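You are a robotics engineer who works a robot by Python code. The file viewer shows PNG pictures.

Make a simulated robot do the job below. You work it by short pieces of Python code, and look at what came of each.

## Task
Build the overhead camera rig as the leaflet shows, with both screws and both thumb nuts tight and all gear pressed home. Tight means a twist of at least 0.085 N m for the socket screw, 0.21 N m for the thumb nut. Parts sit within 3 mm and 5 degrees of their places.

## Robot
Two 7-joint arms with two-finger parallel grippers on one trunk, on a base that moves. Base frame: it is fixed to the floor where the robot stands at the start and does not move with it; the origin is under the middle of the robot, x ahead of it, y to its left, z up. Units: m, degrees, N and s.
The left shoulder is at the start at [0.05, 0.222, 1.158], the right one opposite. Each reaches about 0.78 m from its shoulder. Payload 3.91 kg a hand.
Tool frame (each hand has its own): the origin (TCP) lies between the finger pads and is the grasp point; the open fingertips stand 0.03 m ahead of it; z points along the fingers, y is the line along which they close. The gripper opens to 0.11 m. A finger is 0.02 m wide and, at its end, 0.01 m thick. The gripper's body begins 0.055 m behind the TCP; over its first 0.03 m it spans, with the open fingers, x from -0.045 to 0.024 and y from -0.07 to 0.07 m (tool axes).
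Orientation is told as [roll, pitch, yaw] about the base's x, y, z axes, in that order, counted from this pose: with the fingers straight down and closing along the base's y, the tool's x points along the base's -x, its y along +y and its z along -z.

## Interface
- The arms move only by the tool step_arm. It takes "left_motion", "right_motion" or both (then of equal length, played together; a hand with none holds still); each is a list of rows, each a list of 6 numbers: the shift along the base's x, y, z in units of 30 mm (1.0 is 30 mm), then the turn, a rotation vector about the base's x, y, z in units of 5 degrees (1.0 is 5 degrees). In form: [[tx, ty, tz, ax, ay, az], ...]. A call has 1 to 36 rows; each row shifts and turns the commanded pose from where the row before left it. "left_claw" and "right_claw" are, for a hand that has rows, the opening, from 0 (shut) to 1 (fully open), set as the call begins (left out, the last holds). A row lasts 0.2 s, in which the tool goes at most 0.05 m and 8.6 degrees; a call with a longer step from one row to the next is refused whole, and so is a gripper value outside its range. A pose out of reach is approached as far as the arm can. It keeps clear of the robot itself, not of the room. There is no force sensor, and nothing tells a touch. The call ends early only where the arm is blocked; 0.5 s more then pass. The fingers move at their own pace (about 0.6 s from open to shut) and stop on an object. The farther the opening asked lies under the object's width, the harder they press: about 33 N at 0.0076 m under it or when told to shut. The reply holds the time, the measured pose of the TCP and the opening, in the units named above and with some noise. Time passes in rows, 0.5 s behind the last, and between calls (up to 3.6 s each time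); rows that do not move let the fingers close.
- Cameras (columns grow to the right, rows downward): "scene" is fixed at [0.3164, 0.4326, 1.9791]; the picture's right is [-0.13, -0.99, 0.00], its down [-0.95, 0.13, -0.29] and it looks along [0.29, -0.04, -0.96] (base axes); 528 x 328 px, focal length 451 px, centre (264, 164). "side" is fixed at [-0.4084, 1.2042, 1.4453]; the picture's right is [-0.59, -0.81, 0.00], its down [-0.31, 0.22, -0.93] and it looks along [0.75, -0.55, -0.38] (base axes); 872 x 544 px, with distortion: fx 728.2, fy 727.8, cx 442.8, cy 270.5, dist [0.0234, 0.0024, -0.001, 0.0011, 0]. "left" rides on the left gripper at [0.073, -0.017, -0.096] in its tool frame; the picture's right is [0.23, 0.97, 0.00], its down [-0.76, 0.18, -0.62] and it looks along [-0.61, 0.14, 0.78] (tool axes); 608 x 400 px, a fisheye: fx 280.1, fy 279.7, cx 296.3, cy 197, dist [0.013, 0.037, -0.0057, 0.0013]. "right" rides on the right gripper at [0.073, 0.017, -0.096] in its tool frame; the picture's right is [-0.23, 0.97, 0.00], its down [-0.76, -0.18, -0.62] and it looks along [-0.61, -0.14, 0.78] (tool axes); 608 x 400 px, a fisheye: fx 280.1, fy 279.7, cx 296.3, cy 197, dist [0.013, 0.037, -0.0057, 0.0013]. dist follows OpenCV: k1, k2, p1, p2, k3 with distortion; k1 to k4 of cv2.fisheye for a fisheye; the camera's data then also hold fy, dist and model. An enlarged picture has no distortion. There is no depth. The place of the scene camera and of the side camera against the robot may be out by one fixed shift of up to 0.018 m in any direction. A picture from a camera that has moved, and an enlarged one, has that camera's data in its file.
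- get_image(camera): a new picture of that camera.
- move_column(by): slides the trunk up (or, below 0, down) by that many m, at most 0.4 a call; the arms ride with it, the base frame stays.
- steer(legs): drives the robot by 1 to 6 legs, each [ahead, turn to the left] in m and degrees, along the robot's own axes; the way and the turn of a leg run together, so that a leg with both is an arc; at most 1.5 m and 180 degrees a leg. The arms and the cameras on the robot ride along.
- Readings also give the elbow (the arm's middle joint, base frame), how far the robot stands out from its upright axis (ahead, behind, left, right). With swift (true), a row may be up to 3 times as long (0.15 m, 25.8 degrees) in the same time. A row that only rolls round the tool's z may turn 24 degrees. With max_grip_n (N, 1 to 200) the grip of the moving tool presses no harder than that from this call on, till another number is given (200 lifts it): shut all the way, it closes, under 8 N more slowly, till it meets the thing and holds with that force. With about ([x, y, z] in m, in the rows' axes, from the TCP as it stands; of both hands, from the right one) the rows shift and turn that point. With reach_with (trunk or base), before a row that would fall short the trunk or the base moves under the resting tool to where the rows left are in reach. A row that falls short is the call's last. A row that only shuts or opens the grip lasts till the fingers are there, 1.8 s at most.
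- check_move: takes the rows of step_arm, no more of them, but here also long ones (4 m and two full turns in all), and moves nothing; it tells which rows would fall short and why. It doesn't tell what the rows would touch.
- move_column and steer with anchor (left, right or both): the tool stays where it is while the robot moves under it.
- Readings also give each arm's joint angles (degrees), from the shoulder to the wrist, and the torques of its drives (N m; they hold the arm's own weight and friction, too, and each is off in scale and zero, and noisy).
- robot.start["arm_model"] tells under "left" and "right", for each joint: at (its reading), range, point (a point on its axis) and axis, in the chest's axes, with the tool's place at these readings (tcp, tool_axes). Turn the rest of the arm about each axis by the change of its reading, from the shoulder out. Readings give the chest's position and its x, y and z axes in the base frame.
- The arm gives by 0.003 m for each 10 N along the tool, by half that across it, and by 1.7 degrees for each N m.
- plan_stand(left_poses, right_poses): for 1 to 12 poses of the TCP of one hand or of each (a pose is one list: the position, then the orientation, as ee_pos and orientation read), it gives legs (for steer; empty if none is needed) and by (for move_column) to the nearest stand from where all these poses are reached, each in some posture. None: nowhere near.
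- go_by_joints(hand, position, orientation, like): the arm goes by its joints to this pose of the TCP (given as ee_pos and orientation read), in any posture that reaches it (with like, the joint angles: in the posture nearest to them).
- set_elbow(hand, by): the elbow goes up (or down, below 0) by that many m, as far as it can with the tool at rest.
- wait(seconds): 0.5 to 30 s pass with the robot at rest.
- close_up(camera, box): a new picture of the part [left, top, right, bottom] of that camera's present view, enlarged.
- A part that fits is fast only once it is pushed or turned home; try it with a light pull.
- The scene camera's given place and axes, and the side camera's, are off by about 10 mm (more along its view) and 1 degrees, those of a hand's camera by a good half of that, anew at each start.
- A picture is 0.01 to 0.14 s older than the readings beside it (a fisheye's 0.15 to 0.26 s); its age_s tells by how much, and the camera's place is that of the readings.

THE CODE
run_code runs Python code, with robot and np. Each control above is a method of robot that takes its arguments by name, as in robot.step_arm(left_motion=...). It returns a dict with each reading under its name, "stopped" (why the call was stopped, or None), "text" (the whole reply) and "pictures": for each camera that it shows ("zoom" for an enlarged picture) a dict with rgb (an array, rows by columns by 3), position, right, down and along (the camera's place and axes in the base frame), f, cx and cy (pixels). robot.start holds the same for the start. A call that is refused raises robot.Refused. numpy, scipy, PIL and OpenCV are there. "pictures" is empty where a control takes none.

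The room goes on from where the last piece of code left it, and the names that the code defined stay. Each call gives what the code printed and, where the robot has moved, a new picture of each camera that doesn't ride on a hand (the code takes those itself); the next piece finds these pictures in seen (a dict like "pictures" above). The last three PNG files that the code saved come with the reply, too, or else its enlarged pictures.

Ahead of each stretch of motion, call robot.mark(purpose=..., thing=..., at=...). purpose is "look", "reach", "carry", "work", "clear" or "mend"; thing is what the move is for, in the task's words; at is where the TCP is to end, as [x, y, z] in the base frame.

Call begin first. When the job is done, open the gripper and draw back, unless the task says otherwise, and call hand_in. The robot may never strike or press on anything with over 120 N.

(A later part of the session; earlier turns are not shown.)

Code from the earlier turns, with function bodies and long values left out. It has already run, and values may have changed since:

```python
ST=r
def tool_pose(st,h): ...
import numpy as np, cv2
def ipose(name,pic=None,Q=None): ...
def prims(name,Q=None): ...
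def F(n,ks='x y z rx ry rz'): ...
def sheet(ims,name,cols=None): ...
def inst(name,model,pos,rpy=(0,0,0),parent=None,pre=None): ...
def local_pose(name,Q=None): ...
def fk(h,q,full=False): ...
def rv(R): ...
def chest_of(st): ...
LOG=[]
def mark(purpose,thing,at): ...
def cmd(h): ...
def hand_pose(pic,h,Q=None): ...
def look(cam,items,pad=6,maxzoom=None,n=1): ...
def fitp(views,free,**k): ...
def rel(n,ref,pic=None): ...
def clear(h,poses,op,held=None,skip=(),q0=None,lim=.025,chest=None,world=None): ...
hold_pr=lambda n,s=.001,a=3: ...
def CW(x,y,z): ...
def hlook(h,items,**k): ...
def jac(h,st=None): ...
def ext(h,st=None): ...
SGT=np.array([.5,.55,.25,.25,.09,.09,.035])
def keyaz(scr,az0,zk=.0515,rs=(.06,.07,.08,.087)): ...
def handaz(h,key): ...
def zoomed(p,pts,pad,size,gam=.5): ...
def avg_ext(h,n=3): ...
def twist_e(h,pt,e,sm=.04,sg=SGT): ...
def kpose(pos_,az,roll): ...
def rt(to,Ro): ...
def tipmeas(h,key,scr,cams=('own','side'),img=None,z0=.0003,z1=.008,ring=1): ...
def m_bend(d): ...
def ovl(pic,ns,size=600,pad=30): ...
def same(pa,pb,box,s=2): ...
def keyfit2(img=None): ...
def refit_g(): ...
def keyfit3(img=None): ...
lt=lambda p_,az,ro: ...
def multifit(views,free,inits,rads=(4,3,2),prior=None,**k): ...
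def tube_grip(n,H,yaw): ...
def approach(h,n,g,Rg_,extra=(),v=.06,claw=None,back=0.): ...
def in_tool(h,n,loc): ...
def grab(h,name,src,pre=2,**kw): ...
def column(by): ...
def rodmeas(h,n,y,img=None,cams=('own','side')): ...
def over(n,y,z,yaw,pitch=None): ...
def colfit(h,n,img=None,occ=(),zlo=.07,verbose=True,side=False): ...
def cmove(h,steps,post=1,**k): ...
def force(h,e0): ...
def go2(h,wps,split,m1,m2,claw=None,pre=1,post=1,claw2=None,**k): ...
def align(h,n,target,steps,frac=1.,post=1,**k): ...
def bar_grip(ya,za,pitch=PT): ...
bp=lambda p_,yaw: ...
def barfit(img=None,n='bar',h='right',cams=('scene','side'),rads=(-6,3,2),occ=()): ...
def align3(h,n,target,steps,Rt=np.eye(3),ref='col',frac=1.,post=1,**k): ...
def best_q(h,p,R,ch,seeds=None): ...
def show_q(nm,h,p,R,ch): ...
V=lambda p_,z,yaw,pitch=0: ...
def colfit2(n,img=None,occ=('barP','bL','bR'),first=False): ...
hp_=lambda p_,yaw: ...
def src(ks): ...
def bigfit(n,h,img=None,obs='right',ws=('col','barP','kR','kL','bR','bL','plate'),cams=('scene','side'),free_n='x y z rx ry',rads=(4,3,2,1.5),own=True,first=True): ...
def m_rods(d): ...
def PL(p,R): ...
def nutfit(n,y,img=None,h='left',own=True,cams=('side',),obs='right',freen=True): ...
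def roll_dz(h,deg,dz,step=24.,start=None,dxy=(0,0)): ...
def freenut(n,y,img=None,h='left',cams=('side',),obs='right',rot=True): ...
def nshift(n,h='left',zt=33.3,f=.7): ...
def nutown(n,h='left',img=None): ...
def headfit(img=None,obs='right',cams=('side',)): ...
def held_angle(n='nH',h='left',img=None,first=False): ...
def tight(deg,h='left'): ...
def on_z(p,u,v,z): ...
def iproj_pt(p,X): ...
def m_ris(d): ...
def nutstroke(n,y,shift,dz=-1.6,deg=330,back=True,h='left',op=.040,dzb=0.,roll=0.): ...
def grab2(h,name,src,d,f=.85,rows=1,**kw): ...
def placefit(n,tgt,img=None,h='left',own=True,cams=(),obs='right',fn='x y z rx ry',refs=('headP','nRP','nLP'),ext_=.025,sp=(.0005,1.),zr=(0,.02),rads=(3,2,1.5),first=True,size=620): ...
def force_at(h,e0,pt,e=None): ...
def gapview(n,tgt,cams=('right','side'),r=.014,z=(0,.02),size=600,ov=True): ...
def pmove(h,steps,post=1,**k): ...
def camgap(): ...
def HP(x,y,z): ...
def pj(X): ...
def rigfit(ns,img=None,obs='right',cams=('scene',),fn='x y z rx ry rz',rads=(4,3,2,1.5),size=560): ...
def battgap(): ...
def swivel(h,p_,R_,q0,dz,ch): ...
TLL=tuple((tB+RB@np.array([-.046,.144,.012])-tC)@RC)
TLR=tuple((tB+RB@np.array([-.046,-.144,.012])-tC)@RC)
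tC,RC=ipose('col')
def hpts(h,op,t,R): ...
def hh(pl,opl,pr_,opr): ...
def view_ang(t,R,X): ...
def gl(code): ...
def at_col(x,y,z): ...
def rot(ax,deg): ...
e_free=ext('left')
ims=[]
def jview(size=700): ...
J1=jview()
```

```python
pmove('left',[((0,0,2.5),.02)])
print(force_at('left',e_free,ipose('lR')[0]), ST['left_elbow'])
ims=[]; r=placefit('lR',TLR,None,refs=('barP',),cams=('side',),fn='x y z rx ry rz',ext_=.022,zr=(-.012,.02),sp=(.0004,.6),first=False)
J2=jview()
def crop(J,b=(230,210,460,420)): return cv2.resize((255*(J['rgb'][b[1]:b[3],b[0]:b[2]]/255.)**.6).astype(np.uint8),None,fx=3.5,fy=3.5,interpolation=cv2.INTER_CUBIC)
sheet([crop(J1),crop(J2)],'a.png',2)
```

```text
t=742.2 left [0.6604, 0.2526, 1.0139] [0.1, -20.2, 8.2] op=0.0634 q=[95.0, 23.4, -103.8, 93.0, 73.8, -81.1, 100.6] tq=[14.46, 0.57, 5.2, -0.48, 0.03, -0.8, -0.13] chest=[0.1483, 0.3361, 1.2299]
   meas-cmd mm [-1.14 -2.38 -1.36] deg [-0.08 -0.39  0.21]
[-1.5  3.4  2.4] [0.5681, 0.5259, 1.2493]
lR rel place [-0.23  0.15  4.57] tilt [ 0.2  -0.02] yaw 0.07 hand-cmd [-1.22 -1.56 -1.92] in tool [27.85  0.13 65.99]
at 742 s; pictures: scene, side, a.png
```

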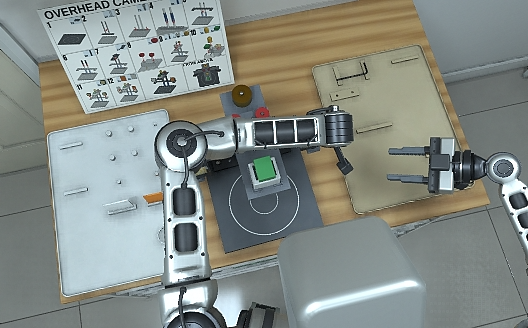

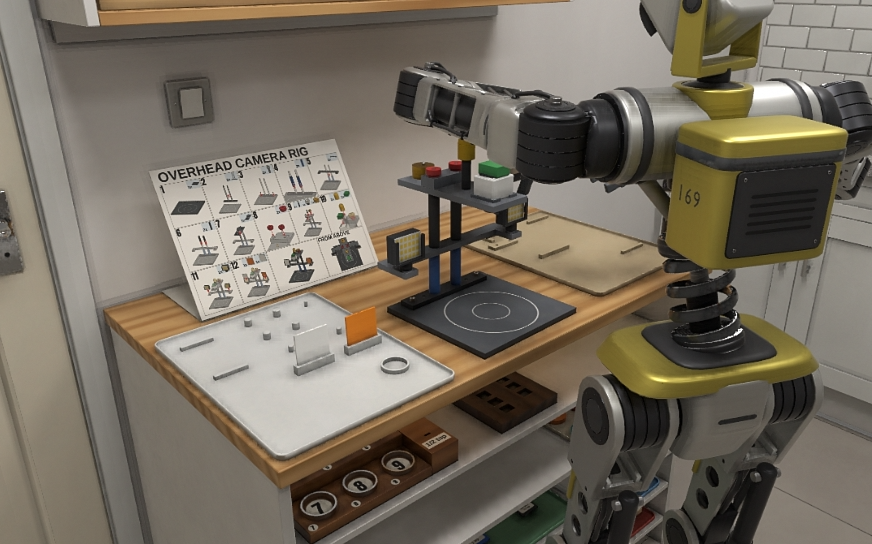

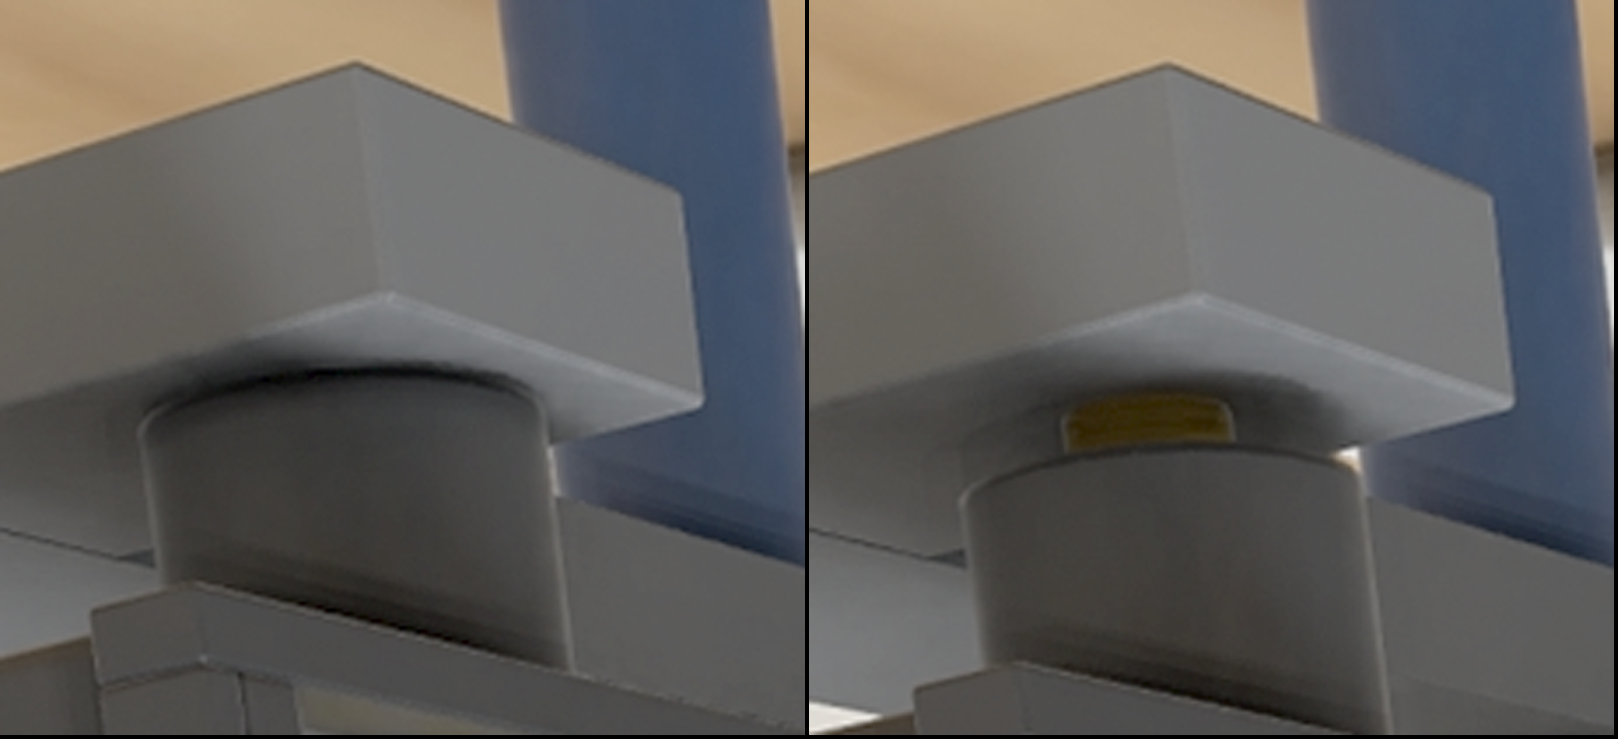

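```python
def avgzoom(c,box,n=6):
    return np.mean([robot.close_up(camera=c,box=box)['pictures']['zoom']['rgb'].astype(float) for _ in range(n)],0).astype(np.uint8)
A=avgzoom('side',[270,215,380,295]); B=avgzoom('side',[185,245,295,325]); 
print(A.shape)
from PIL import Image
Image.fromarray(cv2.resize(A,None,fx=1.8,fy=1.8,interpolation=cv2.INTER_CUBIC)).save('a.png')
Image.fromarray(cv2.resize(B,None,fx=1.8,fy=1.8,interpolation=cv2.INTER_CUBIC)).save('b.png')
L=robot.get_image(camera='left')['pictures']['left']['rgb']; R_=robot.get_image(camera='right')['pictures']['right']['rgb']
sheet([cv2.resize(L,None,fx=1.5,fy=1.5),cv2.resize(R_[::-1,::-1],None,fx=1.5,fy=1.5)],'c.png',2)
import os; print([f_ for f_ in os.listdir('.')])
```

```text
(545, 872, 3)
['state.pkl', 'now.json', '.link', 'lib3.py', '.new', 'a.png', 'lib4.py', '.mark', 'c.png', '.shown', 'lib6.py', 'lib2.py', 'printed.txt', 'lib5.py', 'left.png', 'pics', 'lib1.py', 'b.png', 'right.png', 'mos0.pkl']
at 742 s; pictures: a.png, b.png, c.png
```

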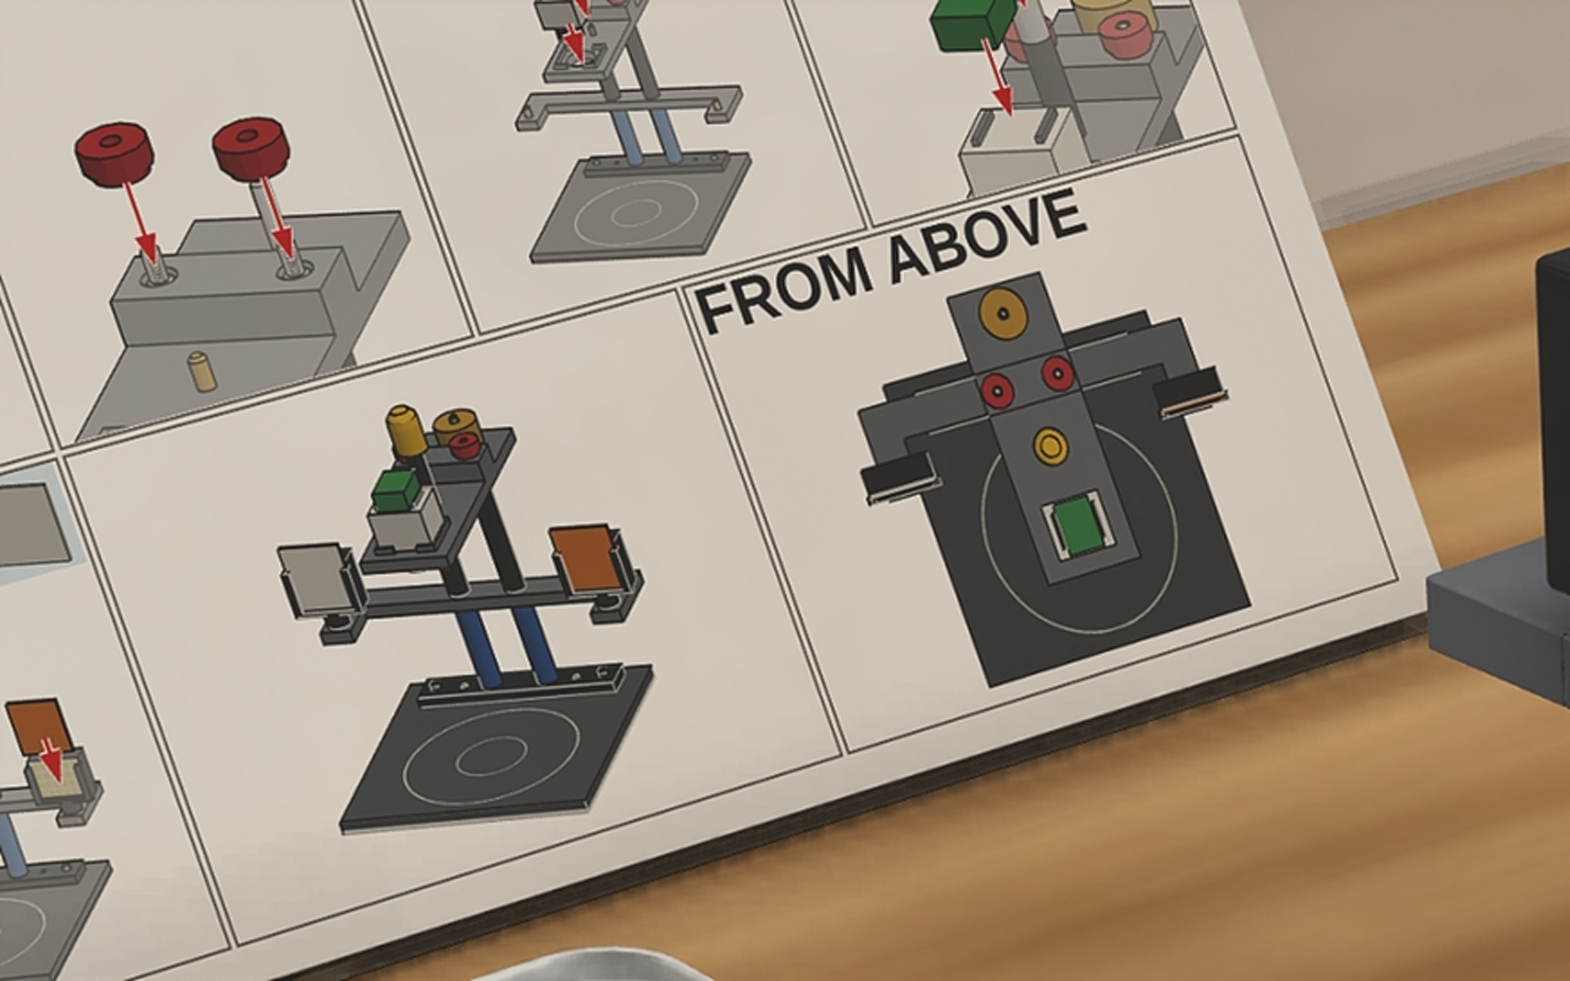

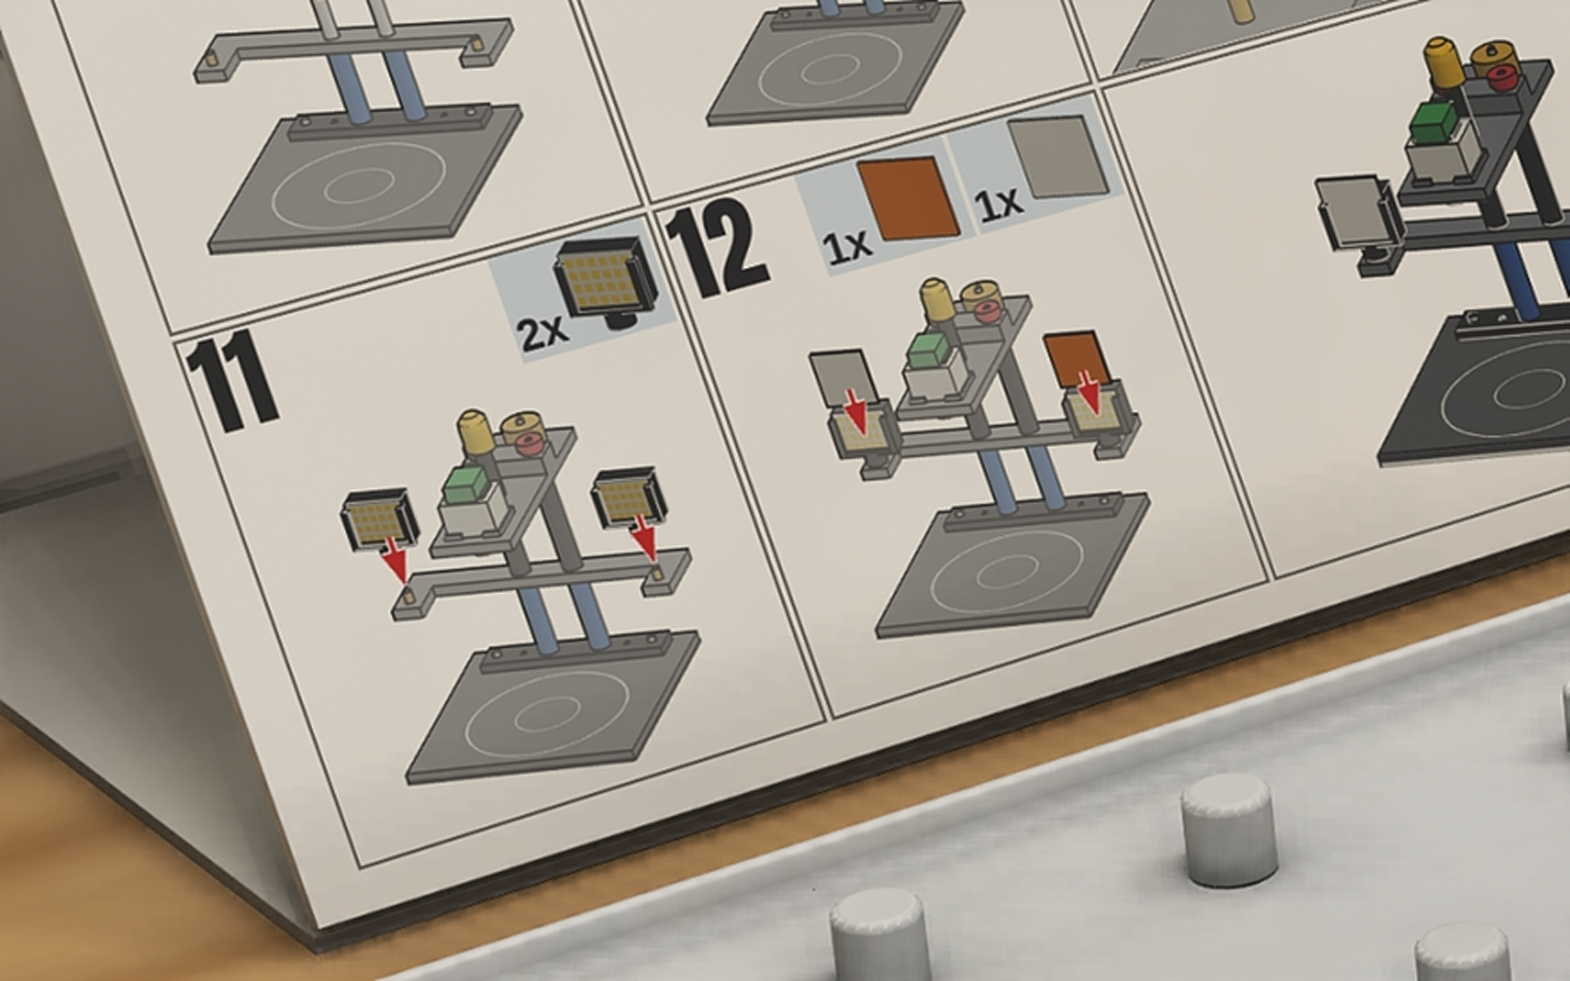

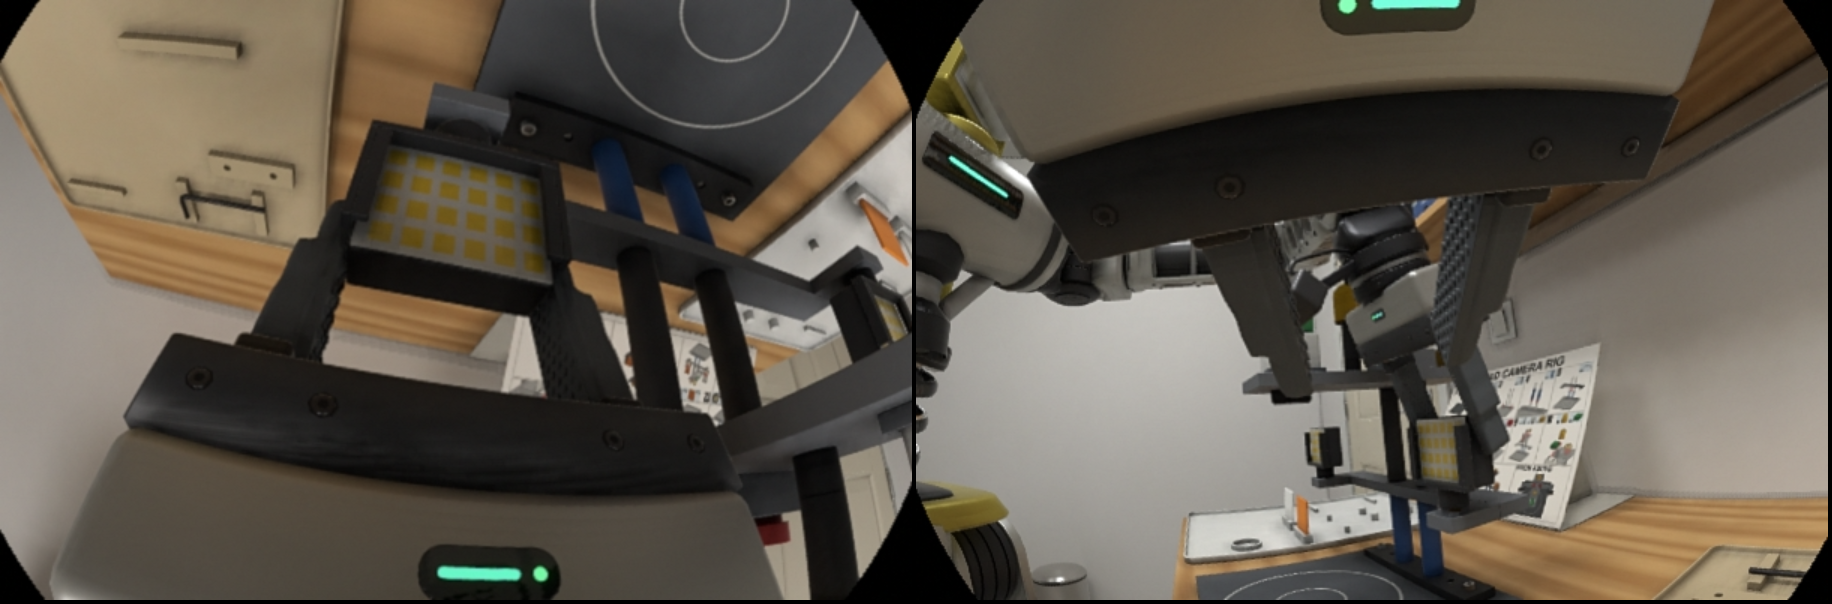

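```python
e_up=ext('left'); zc0=cmd('left')[0][2]-.00626   # commanded height at which the light would be flush with no sag
mark('work','right light',cmd('left')[0]+[0,0,-.005])
pmove('left',[((0,0,-18.5),.025)],post=2)
print('c',(cmd('left')[0][2]-zc0)*1000,force_at('left',e_free,ipose('lR')[0]), ST['left_elbow'])
r=placefit('lR',TLR,None,refs=('barP',),cams=('side',),fn='x y z rx ry rz',ext_=.022,zr=(-.012,.02),sp=(.0004,.6),first=False)
J0=jview(); sheet([crop(J0),crop(J1)],'a.png',2)
```

```text
t=743.9 left [0.6608, 0.2518, 1.0086] [0.0, -20.4, 8.3] op=0.0634 q=[94.1, 22.9, -103.8, 92.0, 73.0, -80.8, 100.5] tq=[4.02, -1.16, -0.56, -0.17, 0.66, 0.78, -0.04] chest=[0.146, 0.3369, 1.2301]
   meas-cmd mm [-0.74 -3.18 11.84] deg [-0.14 -0.6   0.27]
c -12.239999510665012 [  1.   -1.9 -22.7] [0.5672, 0.5212, 1.246]
lR rel place [0.16 0.12 0.1 ] tilt [ 0.08 -0.04] yaw 0.20 hand-cmd [-1.02 -1.61 12.16] in tool [27.82  0.27 66.05]
at 744 s; pictures: scene, side, a.png
```

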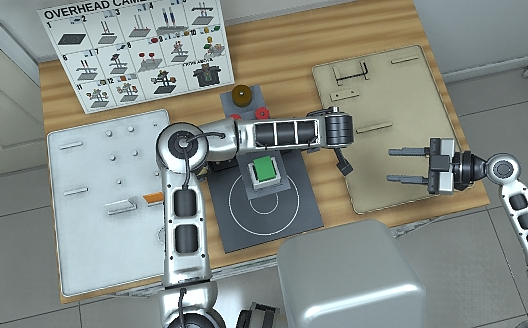

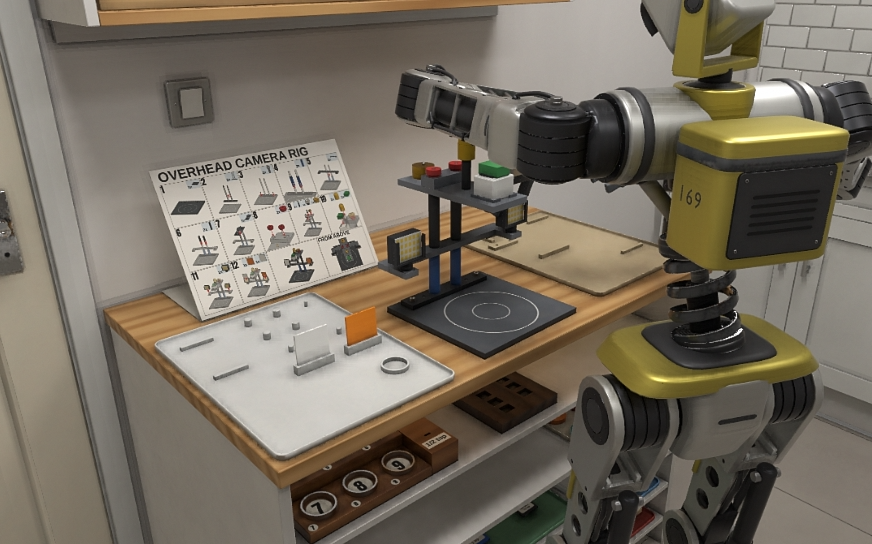

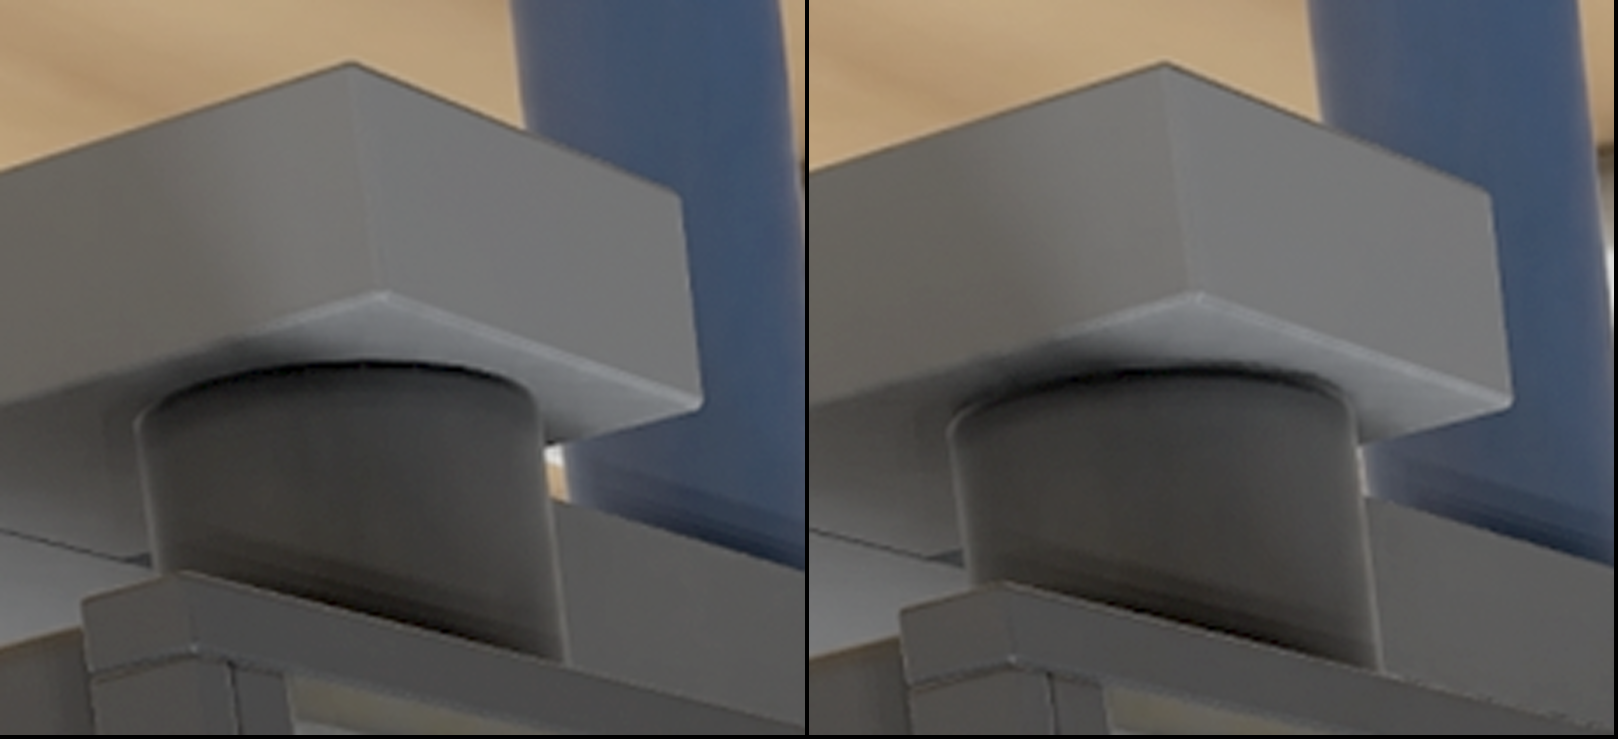

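```python
pmove('left',[((0,0,12.24+4.3),.03)],post=3)
print('c',(cmd('left')[0][2]-zc0)*1000,force_at('left',e_free,ipose('lR')[0]),force_at('left',e_up,ipose('lR')[0]), ST['left_elbow'])
r=placefit('lR',TLR,None,refs=('barP',),cams=('side',),fn='x y z rx ry rz',ext_=.022,zr=(-.012,.02),sp=(.0004,.6),first=False)
J3=jview(); sheet([crop(J0),crop(J3)],'a.png',2)
```

```text
t=745.6 left [0.6616, 0.2514, 1.0115] [0.0, -19.9, 8.2] op=0.0634 q=[94.9, 23.3, -103.6, 92.6, 73.9, -81.1, 100.2] tq=[14.1, 0.69, 4.94, -1.05, -0.31, -0.75, -0.16] chest=[0.1479, 0.3354, 1.2278]
   meas-cmd mm [ 0.06 -3.58 -1.8 ] deg [-0.21 -0.1   0.17]
c 4.300000051842945 [0.1 3.  1.1] [ 1.6 -0.4 -1.3] [0.568, 0.5242, 1.2443]
lR rel place [0.06 0.17 2.08] tilt [ 0.47 -0.04] yaw 0.08 hand-cmd [-0.61 -1.5  -2.44] in tool [27.79  0.2  66.04]
at 746 s; pictures: scene, side, a.png
```

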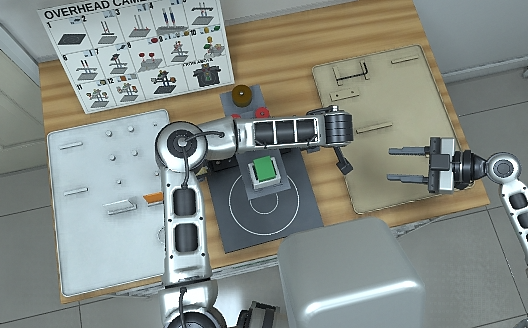

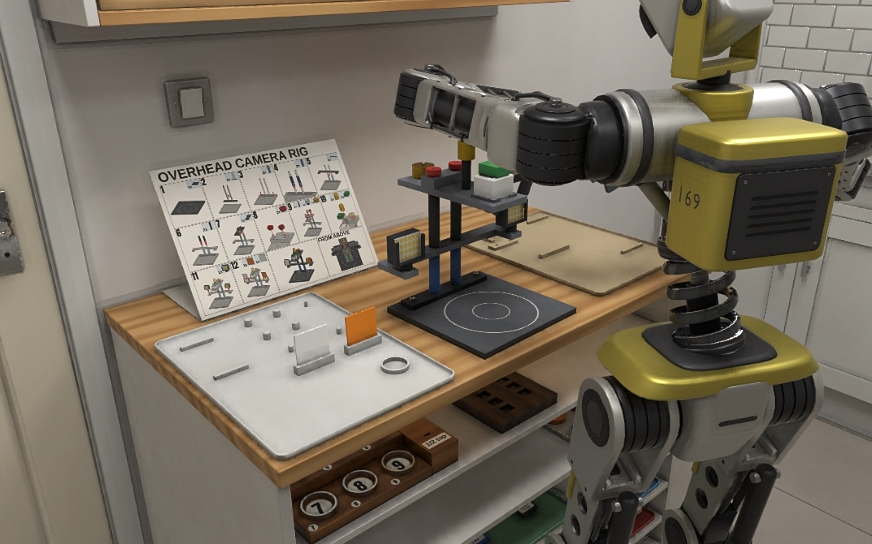

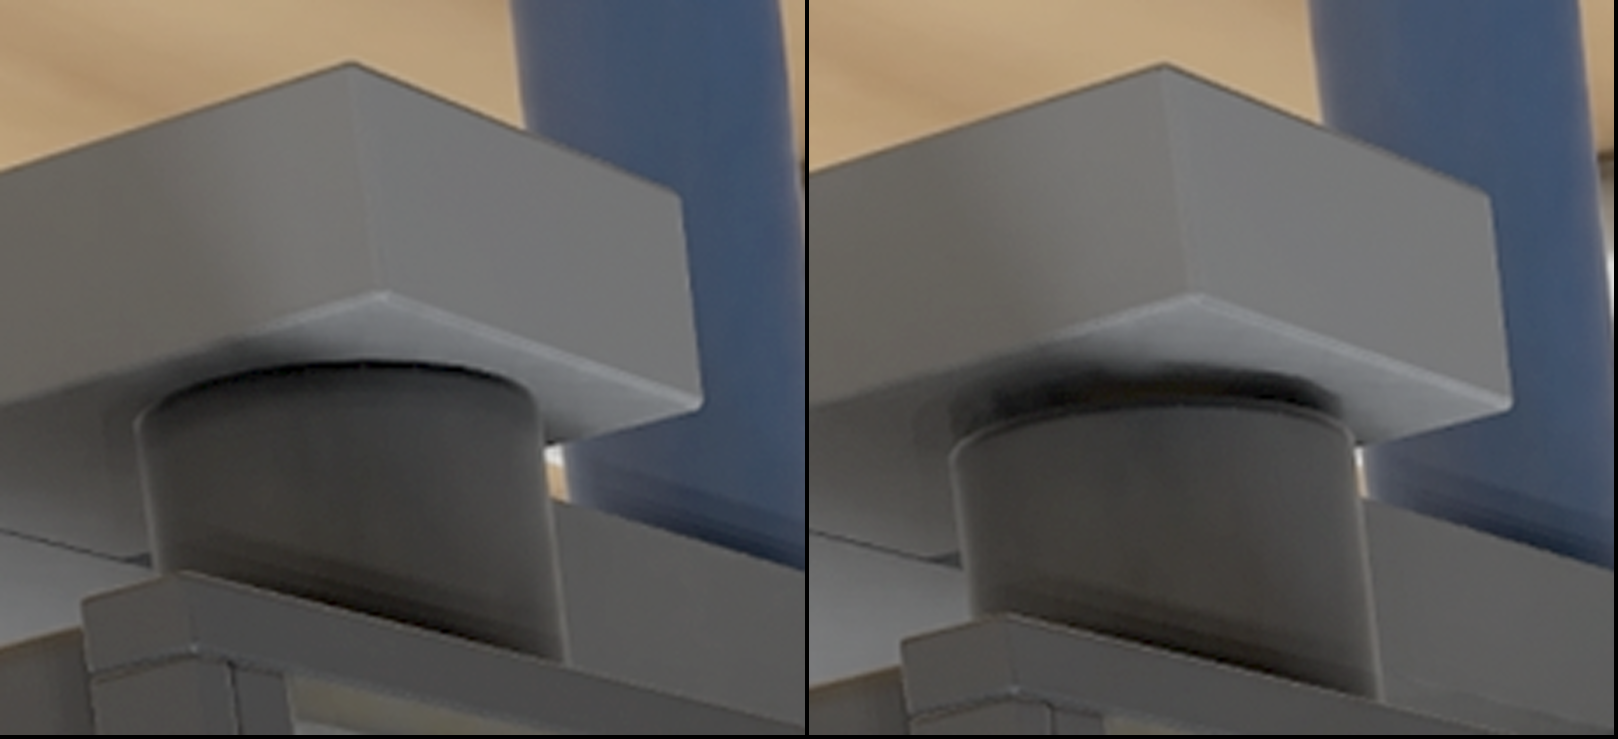

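```python
def jac_st(h,st):
    q=np.array(st[h+'_joint angles'],float); c,C=chest_of(st); T0,R0_=fk(h,q)[:2]; J=np.zeros((6,7))
    for i in range(7):
        q2=q.copy(); q2[i]+=.01; T1,R1=fk(h,q2)[:2]; J[:3,i]=C@(T1-T0)/np.radians(.01); J[3:,i]=C@rv(R1@R0_.T)/np.radians(.01)
    return J
print(np.abs(jac_st('left',ST)-jac('left')).max(), SGT)
def f3(h,st,e0=0):
    J=jac_st(h,st); A=J[:3].T/SGT[:,None]; return np.linalg.lstsq(A,(ext(h,st)-e0)/SGT,rcond=None)[0]@RC
for i,st in enumerate(LOG):
    if st['t']>612:
        t,R=tool_pose(st,'left'); print(i,'%.1f'%st['t'],np.round((t-tC)@RC*1000,1),np.round(st['left_orientation'],1),st['left_opening'],np.round(f3('left',st),1))
```

```text
3.774081524202111e-05 [0.5   0.55  0.25  0.25  0.09  0.09  0.035]
329 614.3 [141.9 236.8 121.2] [  0.2 -15.   -9.8] 0.0396 [-0.  -0.1  0.1]
330 616.2 [155.6 227.4  66.1] [  0.  -14.9 -10.3] 0.0292 [ 1.  -0.  -1.6]
331 616.9 [155.7 230.8  67. ] [  0.  -14.9 -10.3] 0.0169 [ 0.8 -0.6 -0.6]
332 621.0 [-59.9   0.6 319. ] [ -0.4 -14.6 -14.8] 0.0169 [1.1 0.5 0.4]
333 622.6 [-57.7  -0.6 313.5] [ -0.5 -14.7 -14.8] 0.0169 [ 4.5 -1.  -1.2]
334 623.9 [-59.    1.5 311.4] [ -0.5 -15.3 -14.7] 0.0169 [ 0.3  2.  -0.5]
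335 625.5 [-58.4  -0.5 303.2] [ -0.2 -15.1 -14.8] 0.0169 [ 0.4  0.7 -5.7]
336 626.6 [-58.7  -0.6 303. ] [ -0.1 -15.4 -14.7] 0.0169 [ -1.6  -0.  -15.5]
337 628.1 [-58.2  -0.4 303.3] [ -0.3 -15.1 -14.8] 0.0169 [-1.   2.3  5. ]
338 630.0 [-80.8  17.7 352.7] [ -0.5 -14.4 -14.3] 0.0716 [1.6 0.8 0.2]
339 633.0 [-145.6  263.   109.4] [ 0.  -0.1  6. ] 0.0716 [0.3 1.1 1.5]
340 634.7 [-147.4  259.4   61.3] [0.  0.  5.6] 0.0716 [0.5 1.2 0.1]
341 635.5 [-147.3  259.9   61.3] [-0.1  0.   5.5] 0.0559 [ 0.8  0.8 -0.4]
342 639.2 [-125.4   -0.7  310.5] [ 0.  -0.6  7.7] 0.0559 [2.2 1.4 0.9]
343 641.1 [-127.     0.1  282. ] [-0.5  0.1  8.2] 0.0559 [1.9 1.5 1.7]
344 642.6 [-125.9   -0.3  273.8] [-0.5  0.1  8.2] 0.0559 [2.  1.7 1. ]
345 644.1 [-125.2    0.3  271.4] [-0.3 -0.3  8.1] 0.0559 [  2.5  -0.8 -17.1]
346 645.4 [-127.5    0.7  273.1] [-0.5  0.1  8.3] 0.0559 [1.9 2.  1.9]
347 647.3 [-126.1   -1.   269.9] [-0.2 -0.7  8.3] 0.056 [  0.1  -2.4 -31.7]
348 648.8 [-126.2   -0.6  275.1] [-0.1  0.   8.1] 0.0559 [2.2 3.7 1.9]
349 650.1 [-126.7   -0.2  271.2] [-0.2 -0.5  8.2] 0.0559 [  2.4   0.2 -12.7]
350 651.2 [-126.5   -0.3  271.6] [-0.2 -0.3  8.2] 0.0559 [ 2.4  1.2 -3.4]
351 653.0 [-118.2   17.9  316.3] [-0.1  0.1  7.6] 0.0678 [ 2.5  1.5 -1.8]
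352 656.0 [ 85.5 241.1  75.8] [0.  0.  5.1] 0.0678 [ 0.   0.4 -0.7]
353 657.7 [ 87.6 240.1  26.8] [0.  0.  5.1] 0.0558 [-0.1  0.4 -0.7]
354 658.7 [ 85.6 239.5  27.4] [ 0.  -0.1  4.9] 0.0435 [-2.3  0.8 -2.4]
355 662.4 [ 59.8  -0.5 297.7] [ 0.  -0.1  4.9] 0.0435 [0.6 1.  2.3]
356 663.9 [ 62.    0.7 288.1] [-0.2  0.   4.9] 0.0435 [3.9 0.4 0.6]
357 666.0 [ 61.4  -0.7 264.1] [-0.1 -0.2  4.9] 0.0435 [  0.8  -1.  -12.5]
358 667.0 [ 61.4  -0.6 264.2] [-0.1 -0.2  4.8] 0.0435 [ 1.   1.5 -0.7]
359 668.5 [ 60.4   9.7 296.3] [-0.2 -0.2  4.9] 0.0562 [ 0.8  1.  -0.7]
360 672.2 [-177.3  416.8   83.9] [ 0.1 -0.2 -4.9] 0.0562 [-1.  -0.2  1.8]
361 673.9 [-176.5  418.5   25.2] [ 0.1 -0.1 -4.9] 0.0464 [-0.8 -0.2  1.6]
362 674.6 [-176.2  416.8   24.7] [ 0.1 -0.2 -4.9] 0.0305 [-0.3  0.1  0.6]
363 678.9 [-57.   -0.6 351.9] [ 0.1 -0.2 -4.9] 0.0305 [ 1.2  1.  -0.8]
364 680.6 [-55.9  -0.6 341.5] [ 0.1 -0.2 -4.9] 0.0305 [ 1.5  0.6 -1. ]
365 682.5 [-57.2  -0.7 317. ] [ 0.  -0.3 -4.9] 0.0305 [  1.1   2.1 -12. ]
366 683.6 [-57.   -0.7 317.2] [ 0.  -0.1 -4.8] 0.0305 [ 1.7  3.1 -1.2]
367 684.5 [-56.9  -0.7 317.2] [ 0.1  0.  -4.8] 0.0305 [1.7 2.  2. ]
368 686.2 [-64.   24.6 361.7] [ 0.1 -0.1 -4.4] 0.0574 [ 0.6  0.9 -0.2]
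369 689.5 [-213.3  338.3   70.5] [0.  0.1 8.3] 0.0574 [-0.5  0.8  2.3]
370 691.0 [-215.6  336.5   26.1] [0.  0.1 8.3] 0.0574 [ 0.4  0.8 -0.7]
371 692.0 [-214.4  338.3   28.3] [-0.1  0.1  8.2] 0.0431 [0.3 0.9 0.2]
372 696.3 [-124.     0.9  312.3] [  0.1   0.1 -81.9] 0.0431 [-0.2  0.2 -0.1]
373 697.8 [-126.5   -0.8  304.5] [  0.2   0.1 -81.9] 0.0431 [-0.3  0.3 -0.1]
374 699.3 [-126.5   -0.3  302.6] [  0.4  -0.1 -81.7] 0.0431 [ -0.6  -2.5 -21.7]
375 700.8 [-126.    -2.1  304.7] [ -0.1  -0.1 -81.8] 0.0431 [0.8 0.2 2.3]
376 701.7 [-124.3   -1.1  306.4] [  0.   -0.1 -81.8] 0.0431 [0.  0.3 2.4]
377 702.8 [-125.6   -2.2  303.3] [  0.4   0.  -81.8] 0.0431 [  0.3  -3.3 -20. ]
378 703.9 [-126.    -1.4  304.3] [  0.    0.  -81.8] 0.0431 [ 0.2 -0.6 -2.8]
379 706.2 [-78.9 141.  311.1] [  0.3  -4.4 -54.8] 0.0539 [ 0.3  0.2 -1.8]
380 708.8 [ 16.6 353.9 106.6] [  0.2 -15.    5.5] 0.0771 [ 1.5  0.2 -2.3]
381 710.5 [ 26.5 354.3  64.4] [ -0.3 -14.8   6.1] 0.0771 [ 0.2  0.1 -0.4]
382 711.5 [ 27.6 353.1  63.1] [ -0.3 -15.1   6.2] 0.0634 [ 2.  -0.1 -1.4]
383 715.0 [-42.7 144.8 194.3] [  0.4 -15.1   8.4] 0.0634 [1.8 0.5 0. ]
384 716.6 [-43.7 144.3 186.1] [  0.3 -15.1   8.4] 0.0634 [ 1.9  1.5 -0.6]
385 718.3 [-43.3 143.9 179.7] [  0.1 -15.3   8.4] 0.0634 [  3.2  -0.6 -17.4]
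386 719.6 [-43.1 143.7 180. ] [  0.2 -15.1   8.3] 0.0634 [-0.4 -0.4  6.5]
387 720.0 [-43.3 143.7 179.9] [  0.2 -15.2   8.3] 0.0634 [ 2.5 -2.1 -0.1]
388 721.4 [-50.1 142.9 205.5] [  0.1 -15.2   8.4] 0.0825 [ 2.   0.7 -1.4]
389 723.8 [ 18.7 252.6 105.1] [ -2.2 -30.1  15.3] 0.0825 [ 2.6  0.6 -1.8]
390 725.6 [ 21.7 255.3  63.6] [  0.3 -19.8   5.3] 0.0825 [0.3 0.4 0.9]
391 726.8 [ 22.9 253.1  62.9] [  0.3 -19.8   5.4] 0.0634 [ 0.9  0.4 -0.3]
392 731.5 [ -44.1 -143.8  269.5] [ -0.1 -19.6   8.2] 0.0634 [ 2.7  0.9 -0.7]
393 732.4 [ -43.8 -143.4  269. ] [  0.  -19.6   8.3] 0.0634 [1.  1.6 1.5]
394 733.9 [ -43.3 -146.4  193.7] [  0.5 -19.8   8.1] 0.0634 [2.3 0.8 0.5]
395 735.2 [ -42.  -142.9  185.1] [  0.5 -19.7   8.1] 0.0634 [2.3 1.2 0.6]
396 736.7 [ -43.8 -144.2  178.7] [  0.3 -20.1   8.2] 0.0634 [  5.1  -0.4 -15.8]
397 738.1 [ -41.8 -145.6  183.5] [  0.4 -20.    8.1] 0.0634 [2.6 0.7 2.1]
398 740.0 [ -44.3 -143.9  177.1] [  0.  -20.6   8.3] 0.0634 [  2.8  -3.3 -27.3]
399 741.3 [ -43.6 -143.1  179. ] [  0.2 -20.3   8.2] 0.0634 [-0.   3.2  2.2]
400 742.2 [ -44.  -144.1  183.3] [  0.1 -20.2   8.2] 0.0634 [0.2 5.4 3. ]
401 743.9 [ -43.7 -144.9  178. ] [  0.  -20.4   8.3] 0.0634 [  3.9  -2.2 -22.2]
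402 745.6 [ -43.  -145.4  180.9] [  0.  -19.9   8.2] 0.0634 [2.3 4.8 1.7]
at 746 s; pictures: none, as the robot has not moved
```

```python
print(prims('plate')[0]); tp,Rp=ipose('plate'); print(np.round((np.array(CW(*TLR))-tp)@Rp*1000,1),np.round((np.array(CW(*TLL))-tp)@Rp*1000,1),np.round((ipose('camP')[0]-tp)@Rp*1000,1))
for n_ in('barP','headP','camP','battP'):
    print(n_,rel(n_,'col'))
    for pr_ in prims(n_): print('   ',[round(float(x)*1000,1) if isinstance(x,(float,np.floating)) else x for x in pr_])
```

```text
('box', -0.13, 0.13, -0.13, 0.13, -0.012, 0, '', 40)
[  53.7 -142.9  107.1] [ 53.3 145.1 106.8] [-24.3   0.4 202.5]
barP (array([-0.5752,  0.6483, 94.7023]), array([-0.0516, -0.2573, -0.1617]))
    ['box', -16.0, 16.0, -160.0, 160.0, 0, 12.0, 't', 20]
    ['circ', 0, 30.0, 12.0, 8.1]
    ['circ', 0, -30.0, 12.0, 8.1]
    ['box', -61.9, -16.0, 128.5, 160.0, 0, 12.0, 'tv', 6]
    ['cyl', -46.0, 144.0, 4.8, 12.0, 24.0, 's', 5]
    ['box', -61.9, -16.0, -160.0, -128.5, 0, 12.0, 'tv', 6]
    ['cyl', -46.0, -144.0, 4.8, 12.0, 24.0, 's', 5]
headP (array([  0.3545,   0.1475, 216.6462]), array([ 0.0895, -0.0432,  0.0905]))
    ['box', -165.0, 85.0, -45.9, 45.9, 0, 12.0, 'tv', 14]
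    ['box', -17.9, 17.9, -45.9, 45.9, 12.0, 32.0, 'tv']
    ['circ', 0, 30.0, 32.0, 7.9]
    ['circ', 0, -30.0, 32.0, 7.9]
    ['circ', -125.0, 0, 12.0, 21.5]
    ['cyl', -56.0, 0, 3.9, 12.0, 24.0, 's', 5]
    ['cyl', 60.0, 0, 4.0, 12.0, 41.0, 's', 8]
    ['box', -152.6, -97.4, 28.8, 31.8, 12.0, 18.0, 't', 6]
    ['box', -152.6, -149.6, 12.0, 28.8, 12.0, 18.0, 't', 3]
    ['box', -100.4, -97.4, 12.0, 28.8, 12.0, 18.0, 't', 3]
    ['box', -152.6, -97.4, -31.8, -28.8, 12.0, 18.0, 't', 6]
    ['box', -152.6, -149.6, -28.8, -12.0, 12.0, 18.0, 't', 3]
    ['box', -100.4, -97.4, -28.8, -12.0, 12.0, 18.0, 't', 3]
camP (array([-124.4284,    0.3956,  202.1004]), array([ 0.    , -0.    ,  0.4412]))
    ['box', -23.3, 23.3, -27.2, 27.2, 27.3, 65.5, 'tbv']
    ['cyl', 0, 0, 19.9, 0, 27.3, 's', 5]
    ['box', -16.0, 16.0, 17.6, 21.4, 65.5, 70.0, 't', 5]
    ['box', -16.0, 16.0, -21.4, -17.6, 65.5, 70.0, 't', 5]
battP (array([-124.1245,    0.0308,  268.4461]), array([-0.    ,  0.    , -0.3549]))
    ['box', -21.9, 21.9, -16.9, 16.9, 0, 20.4, 'tv']
at 746 s; pictures: none, as the robot has not moved
```

```python
mark('work','right light',cmd('left')[0]+[0,0,-.004])
pmove('left',[((-.5,1.0,-26.3),.03)],post=4)
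print('c',(cmd('left')[0][2]-zc0)*1000,force_at('left',e_free,ipose('lR')[0]), ST['left_elbow'])
r=placefit('lR',TLR,None,refs=('barP',),cams=('side',),fn='x y z rx ry rz',ext_=.022,zr=(-.012,.02),sp=(.0004,.6),first=False)
J4=jview(); sheet([crop(J0),crop(J4)],'a.png',2)
clear('left',[hand_pose(None,'left')],.064,q0=np.array(ST['left_joint angles']),lim=.045)
```

```text
t=747.9 left [0.6612, 0.2536, 1.004] [-0.1, -21.1, 8.4] op=0.0634 q=[94.2, 22.8, -104.8, 92.4, 72.2, -80.1, 101.4] tq=[-0.96, -1.29, -3.13, 0.41, 1.72, 0.79, -0.02] chest=[0.1449, 0.3359, 1.231]
   meas-cmd mm [ 0.3  -2.29 17.  ] deg [-0.13 -1.31  0.34]
c -22.00015506241315 [ -0.5  -1.3 -31.7] [0.5667, 0.5227, 1.2453]
lR rel place [-0.07  0.2  -3.51] tilt [-0.26 -0.03] yaw -0.11 hand-cmd [-0.84 -2.47 17.52] in tool [28.23  0.32 65.  ]
1 rows; ik err 0.0000; q min [  94.   23. -105.   93.   72.  -80.  101.] max [  94.   23. -105.   93.   72.  -80.  101.] end [  94.   23. -105.   93.   72.  -80.  101.] elbow [0.566 0.524 1.247]
   near: fore-windP 27.4@0, finger-barP 36.2@0, fore-micP 39.1@0, body-headP 39.2@0
at 748 s; pictures: scene, side, a.png
```

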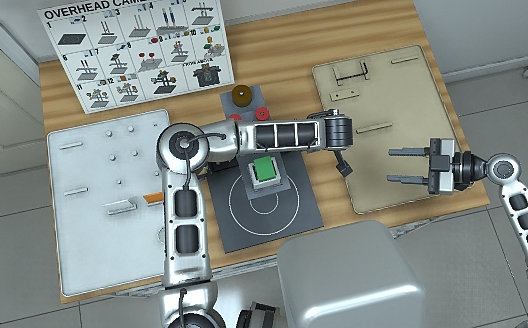

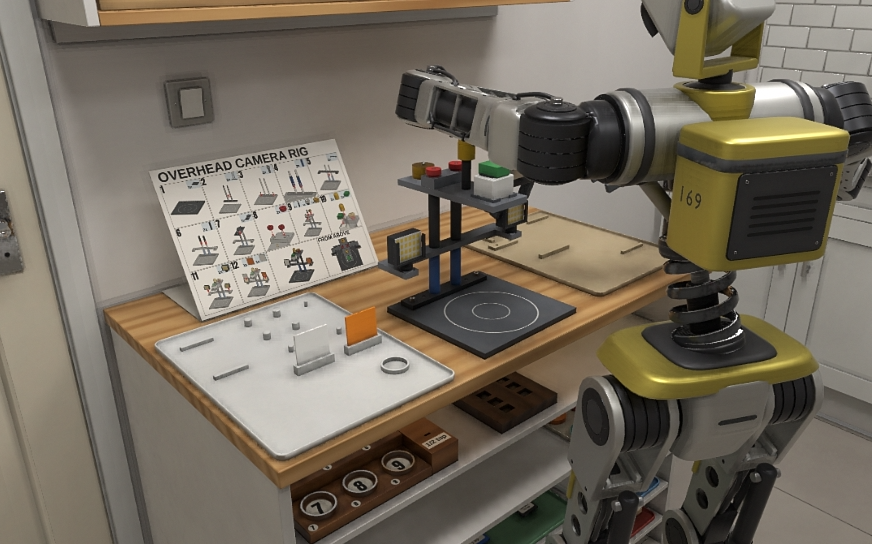

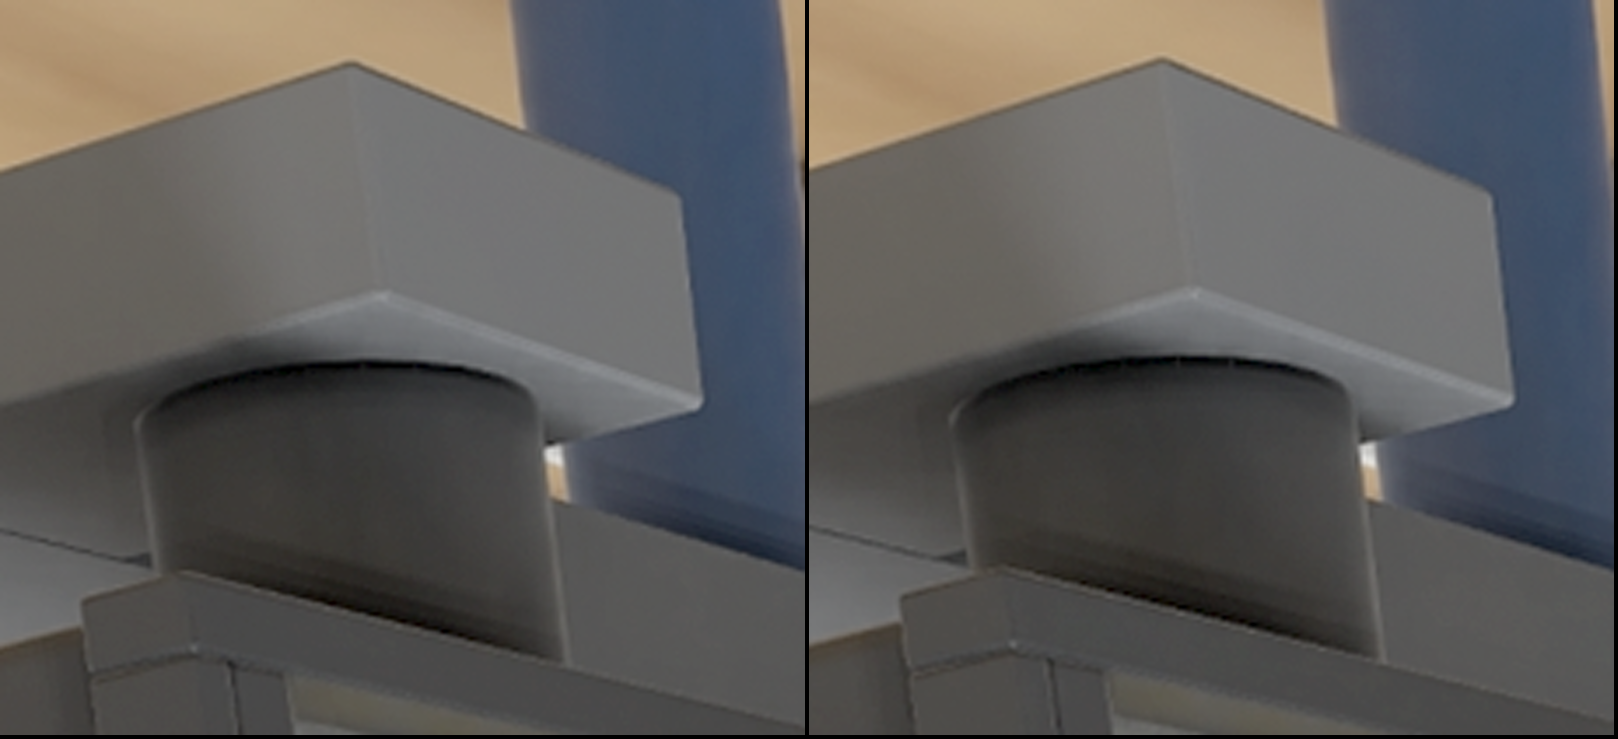

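```python
p_=hlook('left',['lR'],pad=14,n=2)
l0=local_pose('lR')[0].copy()
# start from the light flush at its place
th,Rh=hand_pose(None,'left'); inst('lR','light',(np.array(CW(*TLR))-th)@Rh,(0,0,0),parent='left',pre=Rh.T@RC)
fitp([(p_,['lR'])],F('lR'),rads=(-8,4,3,2,1.5),occ=['lR'],prior=hold_pr('lR',.002,1.5),verbose=False)
print(np.round(l0*1000,2),np.round(local_pose('lR')[0]*1000,2))
ims=[]; r=placefit('lR',TLR,ims,refs=('barP',),cams=('side',),fn='x y z rx ry rz',ext_=.022,zr=(-.012,.02),sp=(.0004,.6),first=False); sheet(ims,'a.png',3)
```

```text
[28.23  0.32 65.  ] [27.09  0.42 61.41]
lR rel place [-0.19  0.03  0.06] tilt [0.05 0.17] yaw -0.13 hand-cmd [-0.65 -2.43 17.29] in tool [27.11  0.24 61.35]
Traceback (most recent call last):
  File "code373", line 7, in <module>
    ims=[]; r=placefit('lR',TLR,ims,refs=('barP',),cams=('side',),fn='x y z rx ry rz',ext_=.022,zr=(-.012,.02),sp=(.0004,.6),first=False); sheet(ims,'a.png',3)
              ~~~~~~~~^^^^^^^^^^^^^^^^^^^^^^^^^^^^^^^^^^^^^^^^^^^^^^^^^^^^^^^^^^^^^^^^^^^^^^^^^^^^^^^^^^^^^^^^^^^^^^^^^^^^^^^^^^^^^^^^^^^
  File "code283", line 22, in placefit
    if img is not None: img+=[overlay(p,ns,size=size,occ=occ,box=(0,0,p['rgb'].shape[1],p['rgb'].shape[0])) for p,ns in views]
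                              ~~~~~~~^^^^^^^^^^^^^^^^^^^^^^^^^^^^^^^^^^^^^^^^^^^^^^^^^^^^^^^^^^^^^^^^^^^^^^
TypeError: crop() got an unexpected keyword argument 'gam'
at 748 s; pictures: 3294_zoom.png, 3295_zoom.png, 3296_zoom.png
```

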